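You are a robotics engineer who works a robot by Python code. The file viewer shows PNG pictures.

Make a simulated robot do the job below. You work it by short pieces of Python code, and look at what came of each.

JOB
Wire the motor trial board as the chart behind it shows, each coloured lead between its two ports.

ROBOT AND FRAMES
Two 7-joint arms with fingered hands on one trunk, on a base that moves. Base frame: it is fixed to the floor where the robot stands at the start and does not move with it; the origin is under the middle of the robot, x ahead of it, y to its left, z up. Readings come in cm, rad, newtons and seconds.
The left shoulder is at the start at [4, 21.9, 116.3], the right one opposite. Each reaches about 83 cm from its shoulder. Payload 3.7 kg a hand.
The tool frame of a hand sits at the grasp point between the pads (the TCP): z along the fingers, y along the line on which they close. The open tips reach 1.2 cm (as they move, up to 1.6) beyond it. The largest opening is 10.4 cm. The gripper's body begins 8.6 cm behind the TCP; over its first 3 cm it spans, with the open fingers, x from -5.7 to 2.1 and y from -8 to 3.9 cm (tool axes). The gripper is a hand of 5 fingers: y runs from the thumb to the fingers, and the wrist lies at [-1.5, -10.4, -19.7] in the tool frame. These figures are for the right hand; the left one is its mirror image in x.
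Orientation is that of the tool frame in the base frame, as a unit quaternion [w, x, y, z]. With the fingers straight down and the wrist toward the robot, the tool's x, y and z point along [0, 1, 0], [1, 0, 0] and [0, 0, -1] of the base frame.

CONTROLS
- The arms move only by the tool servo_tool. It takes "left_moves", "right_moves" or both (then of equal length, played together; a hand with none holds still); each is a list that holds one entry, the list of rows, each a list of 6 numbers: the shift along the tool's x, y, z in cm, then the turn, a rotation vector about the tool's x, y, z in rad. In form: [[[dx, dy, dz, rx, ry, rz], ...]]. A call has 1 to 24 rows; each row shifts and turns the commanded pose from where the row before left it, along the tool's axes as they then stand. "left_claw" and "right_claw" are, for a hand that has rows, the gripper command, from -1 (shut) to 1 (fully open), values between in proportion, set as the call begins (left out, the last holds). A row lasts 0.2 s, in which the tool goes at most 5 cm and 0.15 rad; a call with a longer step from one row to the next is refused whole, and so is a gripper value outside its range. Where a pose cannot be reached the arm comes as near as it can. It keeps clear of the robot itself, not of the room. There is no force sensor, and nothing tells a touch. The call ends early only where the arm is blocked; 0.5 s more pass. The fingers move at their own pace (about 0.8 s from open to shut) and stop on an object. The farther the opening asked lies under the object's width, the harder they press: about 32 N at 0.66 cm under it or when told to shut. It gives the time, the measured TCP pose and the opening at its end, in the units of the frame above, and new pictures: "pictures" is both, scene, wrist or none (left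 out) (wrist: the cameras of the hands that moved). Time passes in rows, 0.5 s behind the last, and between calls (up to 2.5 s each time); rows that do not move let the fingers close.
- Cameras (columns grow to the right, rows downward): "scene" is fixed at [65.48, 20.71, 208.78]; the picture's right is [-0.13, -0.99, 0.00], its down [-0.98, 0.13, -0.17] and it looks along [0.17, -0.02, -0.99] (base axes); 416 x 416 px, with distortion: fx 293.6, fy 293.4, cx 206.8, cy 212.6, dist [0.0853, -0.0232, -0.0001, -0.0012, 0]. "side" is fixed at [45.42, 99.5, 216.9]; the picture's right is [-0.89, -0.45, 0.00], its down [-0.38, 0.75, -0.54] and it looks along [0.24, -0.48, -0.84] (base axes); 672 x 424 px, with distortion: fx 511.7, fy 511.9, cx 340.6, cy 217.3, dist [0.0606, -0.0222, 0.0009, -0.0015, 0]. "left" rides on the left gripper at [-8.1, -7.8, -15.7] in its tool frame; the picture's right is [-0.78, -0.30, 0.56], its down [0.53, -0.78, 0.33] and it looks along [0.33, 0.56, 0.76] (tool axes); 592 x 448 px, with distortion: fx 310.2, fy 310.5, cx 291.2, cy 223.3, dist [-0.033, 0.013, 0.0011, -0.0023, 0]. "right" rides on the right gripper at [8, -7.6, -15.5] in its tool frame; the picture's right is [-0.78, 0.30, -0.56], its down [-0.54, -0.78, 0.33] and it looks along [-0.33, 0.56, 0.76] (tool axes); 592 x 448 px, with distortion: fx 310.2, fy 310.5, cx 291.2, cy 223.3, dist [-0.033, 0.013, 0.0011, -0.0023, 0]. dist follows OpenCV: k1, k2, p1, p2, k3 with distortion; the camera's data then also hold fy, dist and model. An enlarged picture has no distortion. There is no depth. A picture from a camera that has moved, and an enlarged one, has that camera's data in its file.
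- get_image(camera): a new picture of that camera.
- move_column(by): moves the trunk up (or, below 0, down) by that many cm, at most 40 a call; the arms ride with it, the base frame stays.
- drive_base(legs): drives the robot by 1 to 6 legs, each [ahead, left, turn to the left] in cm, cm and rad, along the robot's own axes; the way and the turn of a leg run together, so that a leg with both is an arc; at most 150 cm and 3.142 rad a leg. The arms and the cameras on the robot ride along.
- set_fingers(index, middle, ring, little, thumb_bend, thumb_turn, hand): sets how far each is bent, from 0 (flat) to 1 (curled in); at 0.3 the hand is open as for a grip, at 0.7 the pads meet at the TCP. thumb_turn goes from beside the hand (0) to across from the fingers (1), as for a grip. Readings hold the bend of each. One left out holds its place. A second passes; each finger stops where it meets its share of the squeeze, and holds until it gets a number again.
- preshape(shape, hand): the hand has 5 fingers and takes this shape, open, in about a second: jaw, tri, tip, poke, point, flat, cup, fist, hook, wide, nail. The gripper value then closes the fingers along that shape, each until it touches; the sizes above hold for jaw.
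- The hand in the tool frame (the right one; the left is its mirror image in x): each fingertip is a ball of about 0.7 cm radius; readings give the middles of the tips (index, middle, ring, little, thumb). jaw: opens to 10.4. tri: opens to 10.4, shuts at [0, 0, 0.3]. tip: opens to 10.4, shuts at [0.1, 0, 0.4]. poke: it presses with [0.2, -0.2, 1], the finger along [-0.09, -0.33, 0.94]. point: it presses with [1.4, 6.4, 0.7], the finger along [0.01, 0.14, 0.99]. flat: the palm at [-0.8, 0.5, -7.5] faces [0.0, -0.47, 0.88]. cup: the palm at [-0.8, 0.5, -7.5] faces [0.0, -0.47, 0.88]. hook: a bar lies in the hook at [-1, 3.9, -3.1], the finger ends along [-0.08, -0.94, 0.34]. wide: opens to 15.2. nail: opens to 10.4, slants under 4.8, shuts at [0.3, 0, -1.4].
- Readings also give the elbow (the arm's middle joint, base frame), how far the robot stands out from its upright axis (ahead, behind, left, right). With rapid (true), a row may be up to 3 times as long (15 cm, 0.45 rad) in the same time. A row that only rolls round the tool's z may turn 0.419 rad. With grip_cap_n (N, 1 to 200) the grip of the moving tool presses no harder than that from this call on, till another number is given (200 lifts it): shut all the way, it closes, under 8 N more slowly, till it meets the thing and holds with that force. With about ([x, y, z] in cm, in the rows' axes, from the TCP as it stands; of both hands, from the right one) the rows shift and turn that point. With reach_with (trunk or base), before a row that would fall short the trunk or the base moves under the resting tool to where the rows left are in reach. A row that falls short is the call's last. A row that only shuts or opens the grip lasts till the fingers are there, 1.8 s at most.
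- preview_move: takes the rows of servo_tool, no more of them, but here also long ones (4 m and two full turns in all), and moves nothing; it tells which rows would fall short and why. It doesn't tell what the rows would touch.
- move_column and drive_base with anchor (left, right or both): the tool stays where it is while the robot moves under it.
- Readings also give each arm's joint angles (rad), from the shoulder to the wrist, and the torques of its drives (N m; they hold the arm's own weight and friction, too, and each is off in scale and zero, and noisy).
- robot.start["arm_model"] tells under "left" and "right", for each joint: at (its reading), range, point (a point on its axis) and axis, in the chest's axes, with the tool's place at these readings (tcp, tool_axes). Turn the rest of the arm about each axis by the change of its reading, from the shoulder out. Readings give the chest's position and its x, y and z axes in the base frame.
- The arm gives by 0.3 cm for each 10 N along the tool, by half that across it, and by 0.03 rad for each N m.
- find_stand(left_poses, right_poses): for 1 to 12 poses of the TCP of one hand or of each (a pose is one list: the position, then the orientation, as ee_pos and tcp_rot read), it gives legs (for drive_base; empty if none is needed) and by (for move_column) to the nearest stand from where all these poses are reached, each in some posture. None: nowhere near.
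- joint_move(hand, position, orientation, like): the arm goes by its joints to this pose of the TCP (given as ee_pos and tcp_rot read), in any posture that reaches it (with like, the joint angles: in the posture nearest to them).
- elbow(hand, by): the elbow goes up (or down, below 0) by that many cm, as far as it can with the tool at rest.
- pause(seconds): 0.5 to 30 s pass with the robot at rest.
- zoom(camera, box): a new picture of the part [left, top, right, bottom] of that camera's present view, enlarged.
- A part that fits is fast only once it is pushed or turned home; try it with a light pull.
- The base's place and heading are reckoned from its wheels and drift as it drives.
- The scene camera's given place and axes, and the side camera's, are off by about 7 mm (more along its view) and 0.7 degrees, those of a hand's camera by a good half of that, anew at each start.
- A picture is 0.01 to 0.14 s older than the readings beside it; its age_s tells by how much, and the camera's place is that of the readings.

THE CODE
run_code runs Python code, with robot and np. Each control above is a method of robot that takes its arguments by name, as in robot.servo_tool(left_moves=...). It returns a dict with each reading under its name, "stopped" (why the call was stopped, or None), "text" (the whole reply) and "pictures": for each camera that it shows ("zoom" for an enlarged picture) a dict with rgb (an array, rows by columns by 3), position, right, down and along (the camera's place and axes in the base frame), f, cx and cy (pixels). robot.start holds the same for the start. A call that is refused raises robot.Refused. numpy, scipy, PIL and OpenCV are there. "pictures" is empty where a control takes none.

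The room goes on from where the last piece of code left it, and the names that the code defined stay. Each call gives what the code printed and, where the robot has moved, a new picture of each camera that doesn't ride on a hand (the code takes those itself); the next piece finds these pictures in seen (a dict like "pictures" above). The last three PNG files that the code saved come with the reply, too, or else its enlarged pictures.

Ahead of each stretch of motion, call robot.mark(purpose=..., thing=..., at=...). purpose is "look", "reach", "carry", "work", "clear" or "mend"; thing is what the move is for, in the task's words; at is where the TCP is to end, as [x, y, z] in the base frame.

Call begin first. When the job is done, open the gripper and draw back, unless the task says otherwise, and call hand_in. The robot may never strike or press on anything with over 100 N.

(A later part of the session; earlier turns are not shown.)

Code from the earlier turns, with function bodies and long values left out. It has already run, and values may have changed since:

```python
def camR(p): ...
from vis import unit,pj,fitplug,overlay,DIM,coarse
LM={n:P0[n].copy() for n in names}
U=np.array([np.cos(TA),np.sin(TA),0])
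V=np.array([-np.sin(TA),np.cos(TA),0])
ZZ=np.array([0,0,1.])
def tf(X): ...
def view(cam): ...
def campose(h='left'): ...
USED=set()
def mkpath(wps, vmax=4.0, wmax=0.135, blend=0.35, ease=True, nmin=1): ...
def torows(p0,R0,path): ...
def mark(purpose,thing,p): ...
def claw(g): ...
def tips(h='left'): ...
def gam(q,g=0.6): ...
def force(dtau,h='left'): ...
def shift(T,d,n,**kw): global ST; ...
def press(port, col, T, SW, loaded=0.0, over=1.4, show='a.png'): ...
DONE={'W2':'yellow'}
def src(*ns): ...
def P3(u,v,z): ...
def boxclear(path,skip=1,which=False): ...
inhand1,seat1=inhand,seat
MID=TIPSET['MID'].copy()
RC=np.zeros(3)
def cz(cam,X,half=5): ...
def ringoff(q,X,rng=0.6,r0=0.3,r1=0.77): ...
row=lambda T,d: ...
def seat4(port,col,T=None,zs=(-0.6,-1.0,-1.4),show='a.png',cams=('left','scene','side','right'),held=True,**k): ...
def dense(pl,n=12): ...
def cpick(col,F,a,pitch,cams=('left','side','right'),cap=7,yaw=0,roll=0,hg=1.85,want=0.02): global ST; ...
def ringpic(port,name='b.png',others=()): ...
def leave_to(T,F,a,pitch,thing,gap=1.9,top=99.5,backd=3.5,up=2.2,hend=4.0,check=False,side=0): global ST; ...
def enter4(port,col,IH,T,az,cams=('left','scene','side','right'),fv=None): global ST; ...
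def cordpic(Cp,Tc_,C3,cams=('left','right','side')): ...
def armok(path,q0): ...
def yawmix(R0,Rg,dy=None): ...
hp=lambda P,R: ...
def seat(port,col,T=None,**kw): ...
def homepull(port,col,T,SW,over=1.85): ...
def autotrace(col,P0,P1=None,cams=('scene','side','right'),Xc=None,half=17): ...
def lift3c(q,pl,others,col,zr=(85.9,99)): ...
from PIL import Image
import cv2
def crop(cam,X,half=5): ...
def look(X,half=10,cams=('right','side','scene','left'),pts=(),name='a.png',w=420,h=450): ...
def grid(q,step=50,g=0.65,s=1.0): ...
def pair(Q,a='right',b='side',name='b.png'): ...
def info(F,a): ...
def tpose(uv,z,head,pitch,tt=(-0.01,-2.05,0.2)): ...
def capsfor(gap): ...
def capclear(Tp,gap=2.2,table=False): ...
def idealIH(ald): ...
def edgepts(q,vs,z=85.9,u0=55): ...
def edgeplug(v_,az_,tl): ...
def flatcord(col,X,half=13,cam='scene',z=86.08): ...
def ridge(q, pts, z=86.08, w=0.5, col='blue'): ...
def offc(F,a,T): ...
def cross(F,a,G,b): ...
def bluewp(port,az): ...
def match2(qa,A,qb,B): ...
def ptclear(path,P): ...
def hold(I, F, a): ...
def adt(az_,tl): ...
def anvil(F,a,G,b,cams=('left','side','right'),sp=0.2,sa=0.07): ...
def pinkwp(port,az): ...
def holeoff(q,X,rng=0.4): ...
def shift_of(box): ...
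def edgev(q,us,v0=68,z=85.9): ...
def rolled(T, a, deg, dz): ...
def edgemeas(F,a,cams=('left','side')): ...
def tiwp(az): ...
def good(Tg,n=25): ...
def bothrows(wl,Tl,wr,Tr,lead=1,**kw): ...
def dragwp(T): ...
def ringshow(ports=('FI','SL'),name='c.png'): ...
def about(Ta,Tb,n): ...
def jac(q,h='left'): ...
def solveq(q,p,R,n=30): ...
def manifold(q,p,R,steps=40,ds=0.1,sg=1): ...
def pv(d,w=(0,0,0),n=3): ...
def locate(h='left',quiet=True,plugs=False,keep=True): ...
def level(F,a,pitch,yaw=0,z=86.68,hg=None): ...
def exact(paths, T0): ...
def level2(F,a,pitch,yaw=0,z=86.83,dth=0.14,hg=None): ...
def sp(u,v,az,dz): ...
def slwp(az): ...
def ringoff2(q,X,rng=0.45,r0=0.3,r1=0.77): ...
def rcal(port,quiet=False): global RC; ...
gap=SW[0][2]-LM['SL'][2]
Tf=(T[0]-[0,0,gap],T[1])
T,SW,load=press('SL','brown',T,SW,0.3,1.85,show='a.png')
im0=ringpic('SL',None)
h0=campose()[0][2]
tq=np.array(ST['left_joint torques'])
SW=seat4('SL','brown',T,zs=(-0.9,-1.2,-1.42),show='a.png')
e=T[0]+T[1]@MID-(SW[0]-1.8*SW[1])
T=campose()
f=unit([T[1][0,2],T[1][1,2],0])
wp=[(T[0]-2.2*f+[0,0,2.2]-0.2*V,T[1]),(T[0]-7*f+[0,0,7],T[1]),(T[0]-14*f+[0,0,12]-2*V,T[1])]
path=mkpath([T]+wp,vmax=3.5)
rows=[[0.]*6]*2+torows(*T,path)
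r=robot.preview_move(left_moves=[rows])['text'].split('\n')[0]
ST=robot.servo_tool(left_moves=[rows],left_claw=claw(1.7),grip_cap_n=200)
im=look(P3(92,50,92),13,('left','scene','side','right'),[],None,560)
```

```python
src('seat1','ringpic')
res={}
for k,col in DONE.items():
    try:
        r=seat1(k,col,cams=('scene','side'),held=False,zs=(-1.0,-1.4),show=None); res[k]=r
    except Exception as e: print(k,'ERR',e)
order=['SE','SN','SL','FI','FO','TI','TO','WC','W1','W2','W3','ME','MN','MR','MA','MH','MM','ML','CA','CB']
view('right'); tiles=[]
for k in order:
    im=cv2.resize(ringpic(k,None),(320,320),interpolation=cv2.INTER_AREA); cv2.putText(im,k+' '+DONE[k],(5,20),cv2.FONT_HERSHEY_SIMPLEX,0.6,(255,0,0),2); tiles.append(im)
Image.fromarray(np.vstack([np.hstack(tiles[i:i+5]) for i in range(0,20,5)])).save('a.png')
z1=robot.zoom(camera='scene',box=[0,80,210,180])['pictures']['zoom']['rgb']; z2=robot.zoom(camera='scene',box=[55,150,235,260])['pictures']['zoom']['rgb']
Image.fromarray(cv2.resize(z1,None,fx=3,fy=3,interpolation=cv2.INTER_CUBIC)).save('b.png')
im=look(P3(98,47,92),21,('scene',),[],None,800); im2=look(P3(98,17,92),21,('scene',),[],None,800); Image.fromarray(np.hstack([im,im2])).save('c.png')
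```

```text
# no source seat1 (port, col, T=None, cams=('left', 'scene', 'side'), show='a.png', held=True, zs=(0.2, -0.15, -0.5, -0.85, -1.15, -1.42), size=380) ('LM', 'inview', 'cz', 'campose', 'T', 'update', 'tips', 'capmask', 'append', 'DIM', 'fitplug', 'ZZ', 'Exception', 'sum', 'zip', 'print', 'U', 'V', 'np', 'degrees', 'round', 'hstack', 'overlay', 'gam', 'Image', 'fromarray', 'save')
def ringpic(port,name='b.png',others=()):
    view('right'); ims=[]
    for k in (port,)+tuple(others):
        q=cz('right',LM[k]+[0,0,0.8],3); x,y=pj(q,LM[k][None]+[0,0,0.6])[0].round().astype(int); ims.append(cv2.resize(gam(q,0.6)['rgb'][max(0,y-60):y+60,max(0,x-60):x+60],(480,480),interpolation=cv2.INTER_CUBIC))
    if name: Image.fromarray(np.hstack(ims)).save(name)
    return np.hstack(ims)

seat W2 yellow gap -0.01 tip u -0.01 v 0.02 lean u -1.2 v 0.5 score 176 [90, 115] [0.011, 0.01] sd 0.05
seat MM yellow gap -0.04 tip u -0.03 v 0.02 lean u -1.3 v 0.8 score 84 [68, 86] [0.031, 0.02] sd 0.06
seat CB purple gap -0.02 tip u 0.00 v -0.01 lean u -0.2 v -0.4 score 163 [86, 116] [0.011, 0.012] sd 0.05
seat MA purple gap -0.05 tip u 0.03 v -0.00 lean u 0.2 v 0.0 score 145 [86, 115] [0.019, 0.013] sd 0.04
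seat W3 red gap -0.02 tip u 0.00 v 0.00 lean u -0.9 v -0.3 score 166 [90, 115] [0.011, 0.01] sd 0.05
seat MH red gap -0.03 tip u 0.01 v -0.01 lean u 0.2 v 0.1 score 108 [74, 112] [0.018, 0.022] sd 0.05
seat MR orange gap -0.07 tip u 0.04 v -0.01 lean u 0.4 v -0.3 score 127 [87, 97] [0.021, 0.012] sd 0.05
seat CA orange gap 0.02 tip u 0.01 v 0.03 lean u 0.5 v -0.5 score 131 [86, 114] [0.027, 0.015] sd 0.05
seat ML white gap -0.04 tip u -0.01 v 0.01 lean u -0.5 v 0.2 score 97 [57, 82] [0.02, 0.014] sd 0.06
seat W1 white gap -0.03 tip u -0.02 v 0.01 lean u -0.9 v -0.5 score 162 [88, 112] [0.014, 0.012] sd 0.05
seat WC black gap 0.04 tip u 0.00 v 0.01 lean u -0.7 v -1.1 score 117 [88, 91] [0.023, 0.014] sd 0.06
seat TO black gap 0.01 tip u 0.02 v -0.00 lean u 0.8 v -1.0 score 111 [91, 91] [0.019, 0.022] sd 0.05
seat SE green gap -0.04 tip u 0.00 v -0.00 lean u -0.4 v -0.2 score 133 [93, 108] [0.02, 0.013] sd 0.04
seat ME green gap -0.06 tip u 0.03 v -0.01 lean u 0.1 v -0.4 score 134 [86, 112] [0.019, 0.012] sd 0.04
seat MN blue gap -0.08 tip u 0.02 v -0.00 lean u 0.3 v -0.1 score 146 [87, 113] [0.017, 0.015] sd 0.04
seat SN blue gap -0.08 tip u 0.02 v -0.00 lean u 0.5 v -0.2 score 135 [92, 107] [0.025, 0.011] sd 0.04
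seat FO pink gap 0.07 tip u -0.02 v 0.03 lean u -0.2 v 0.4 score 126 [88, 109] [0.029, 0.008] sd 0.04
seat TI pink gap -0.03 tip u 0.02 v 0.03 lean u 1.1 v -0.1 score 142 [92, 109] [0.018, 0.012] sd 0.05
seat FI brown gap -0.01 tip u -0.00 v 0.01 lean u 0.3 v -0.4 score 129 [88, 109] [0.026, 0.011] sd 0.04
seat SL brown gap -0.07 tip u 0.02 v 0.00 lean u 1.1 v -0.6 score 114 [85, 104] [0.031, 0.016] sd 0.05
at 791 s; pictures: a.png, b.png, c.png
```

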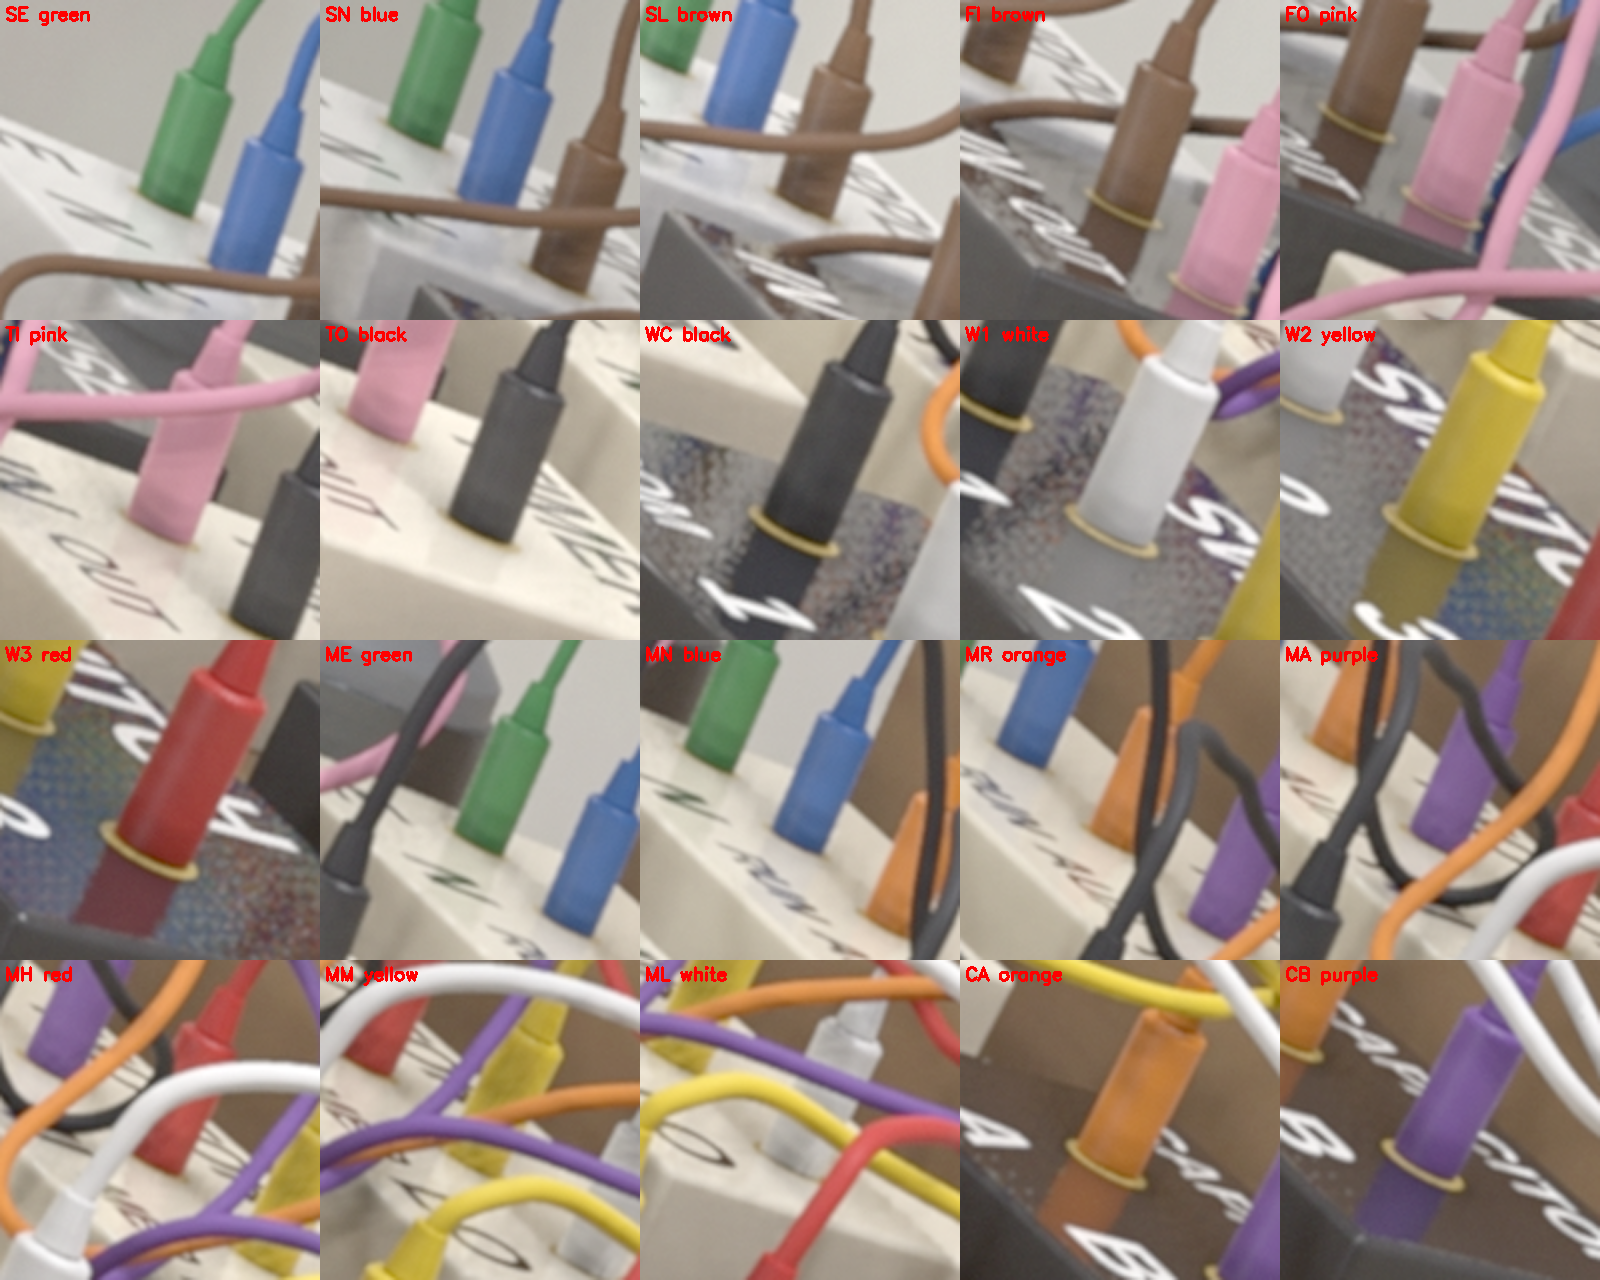

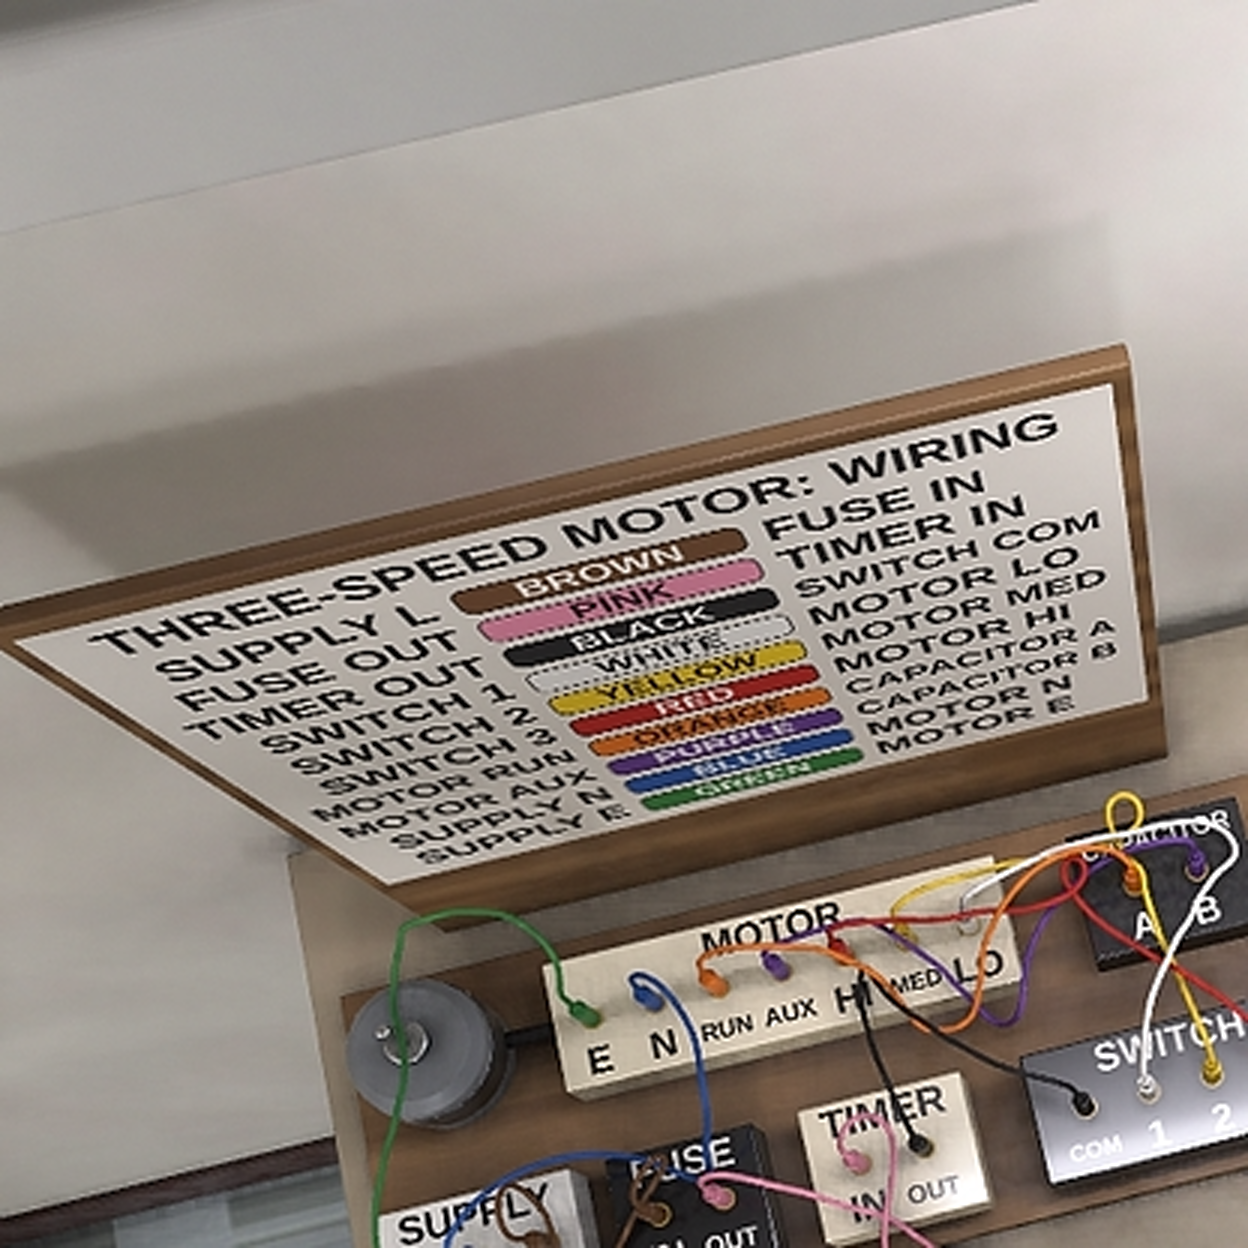

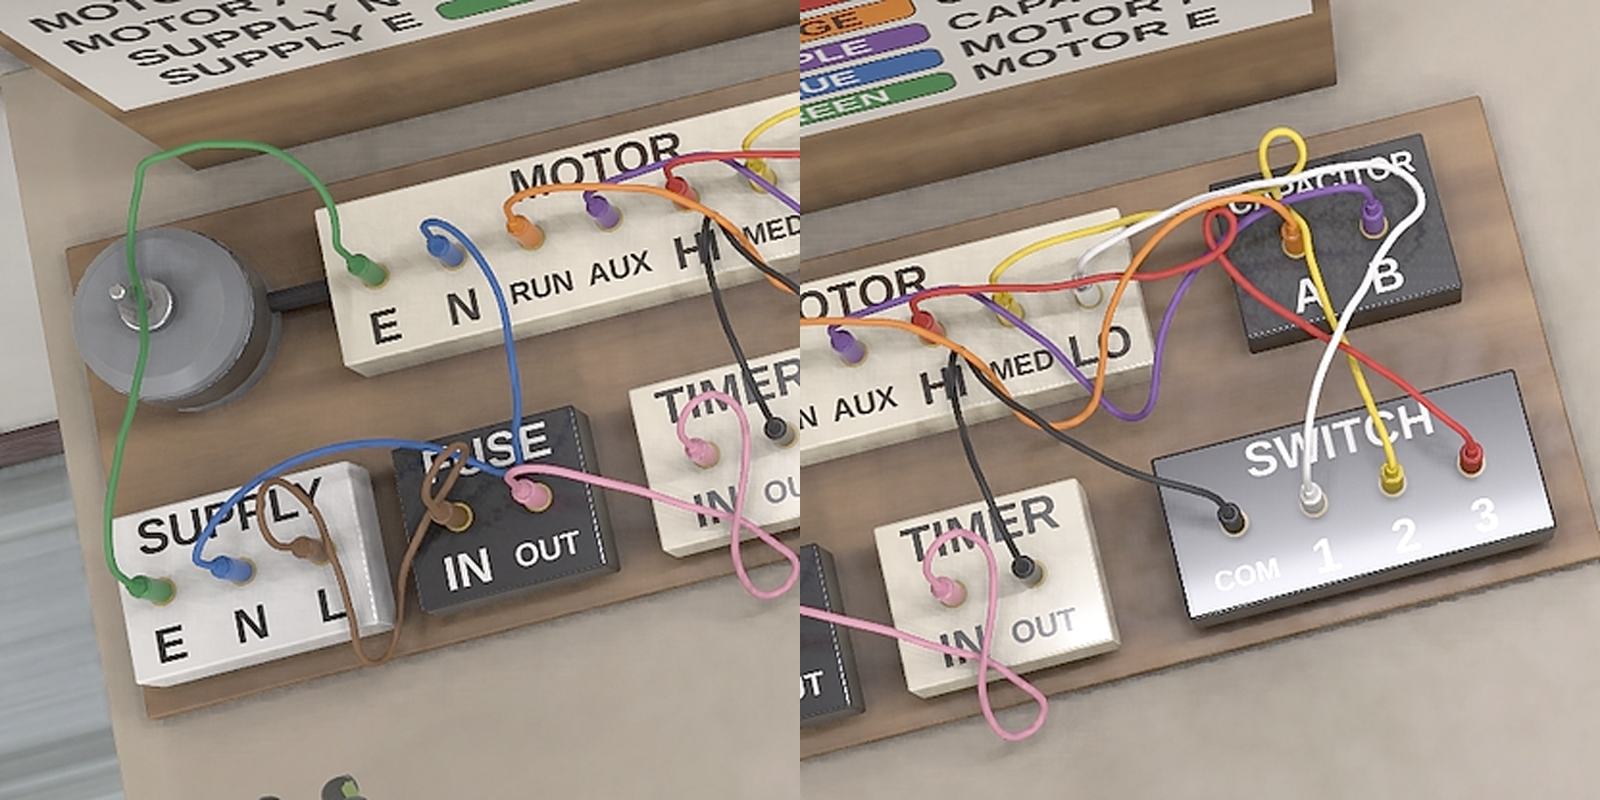

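```python
view('right'); tiles=[]
for k in ('WC','W1','W2','W3','FO','FI'):
    X=LM[k]; q=cz('right',X+[0,0,1.5],3); o=ringoff(q,X,rng=0.6,r0=0.62); ppc=q['f']/((X-q['position'])@camR(q)[:,2])
    q=dict(q,cx=q['cx']+o[0][0]*ppc,cy=q['cy']+o[0][1]*ppc); print(k,o[0].round(2),round(o[1],2),round(ppc,1))
    tiles.append(overlay(gam(q,0.6),X,-ZZ,size=520,half=2.6))
Image.fromarray(np.vstack([np.hstack(tiles[:3]),np.hstack(tiles[3:])])).save('a.png')
```

```text
WC [0.14 0.23] 0.21 23.7
W1 [0.11 0.2 ] 0.17 24.5
W2 [-0.51  0.59] -0.01 25.3
W3 [0.1  0.19] 0.3 26.2
FO [0.18 0.3 ] 0.07 20.0
FI [0.21 0.31] 0.03 19.4
at 791 s; pictures: a.png
```

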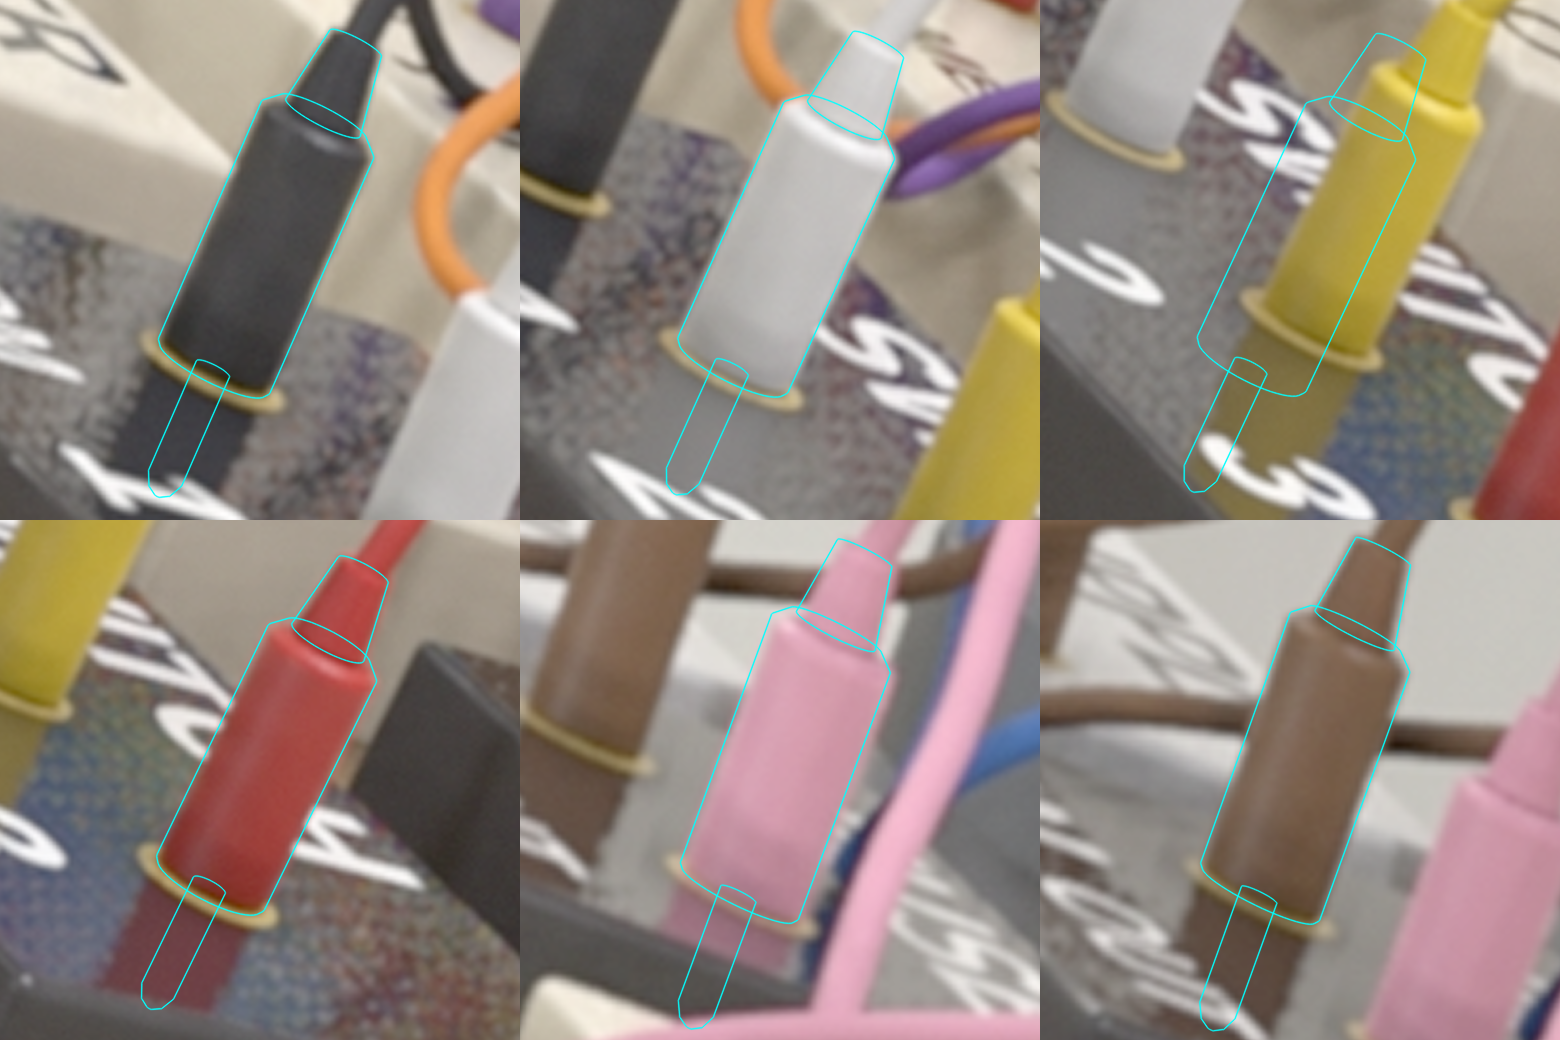

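```python
T=campose(); tgt=(T[0]-2.5*U+[0,0,4]+3*V,T[1]); path=mkpath([T,tgt],vmax=2.0); rows=torows(*T,path)
r=robot.preview_move(left_moves=[rows])['text'].split('\n')[0]; print(len(rows),r,tf(T[0]),T[0][2])
assert r.startswith('every')
mark('clear','open the hand and draw back from the board',tgt[0])
ST=robot.servo_tool(left_moves=[rows],left_claw=1); print(ST['stopped'],ST['clock'],ST['left_finger_gap'],ST['right_finger_gap'],ST['left_ee_pos'],ST['right_ee_pos'])
im=look(P3(96,33,92),36,('scene','side'),[],None,800); Image.fromarray(im).save('a.png')
```

```text
4 every row is in reach [77.116 51.212] 104.39316471164766
None 792.2 9.98 10.37 [67.19, 62.77, 108.47] [64.96, -33.46, 101.18]
at 792 s; pictures: scene, side, a.png
```

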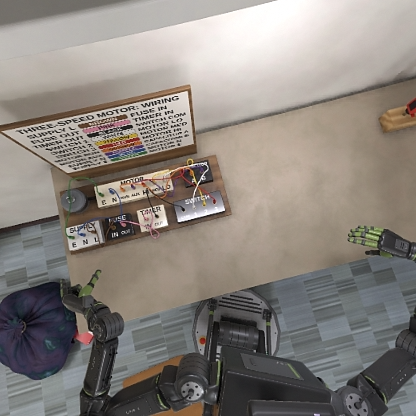

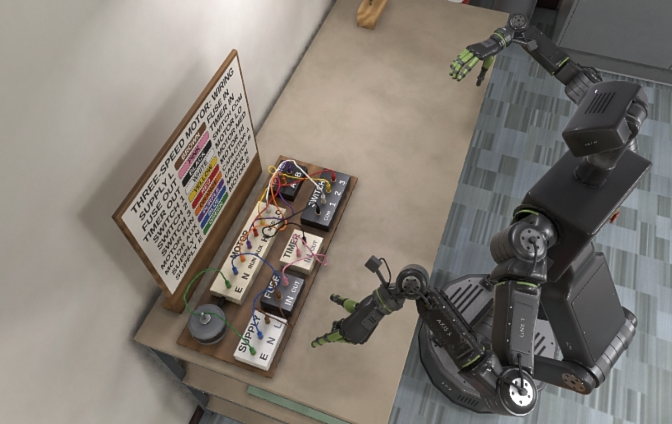

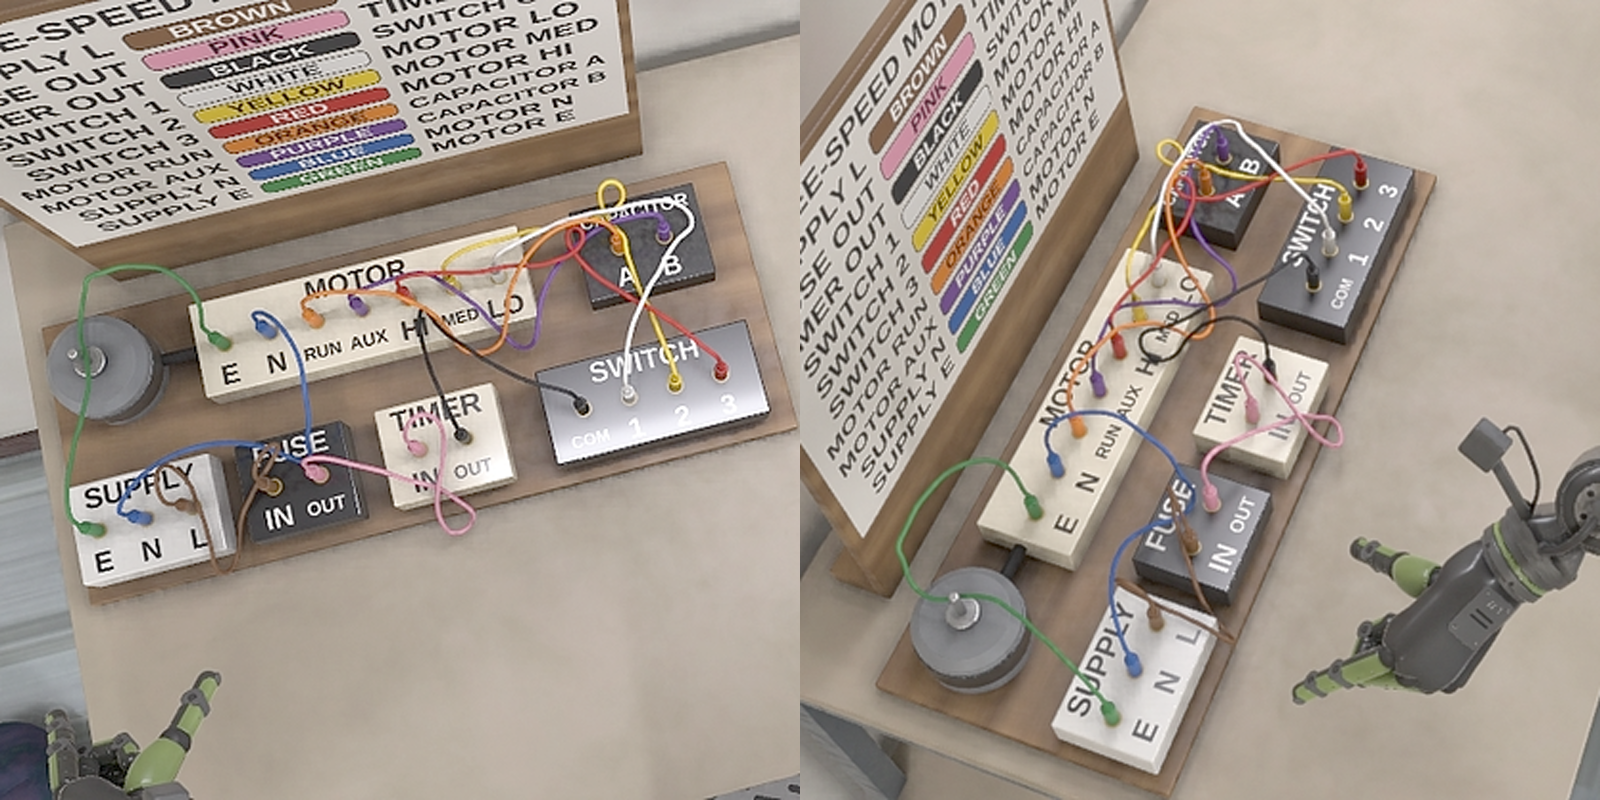

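Request:
hand_in()

```text
Handed in.
```

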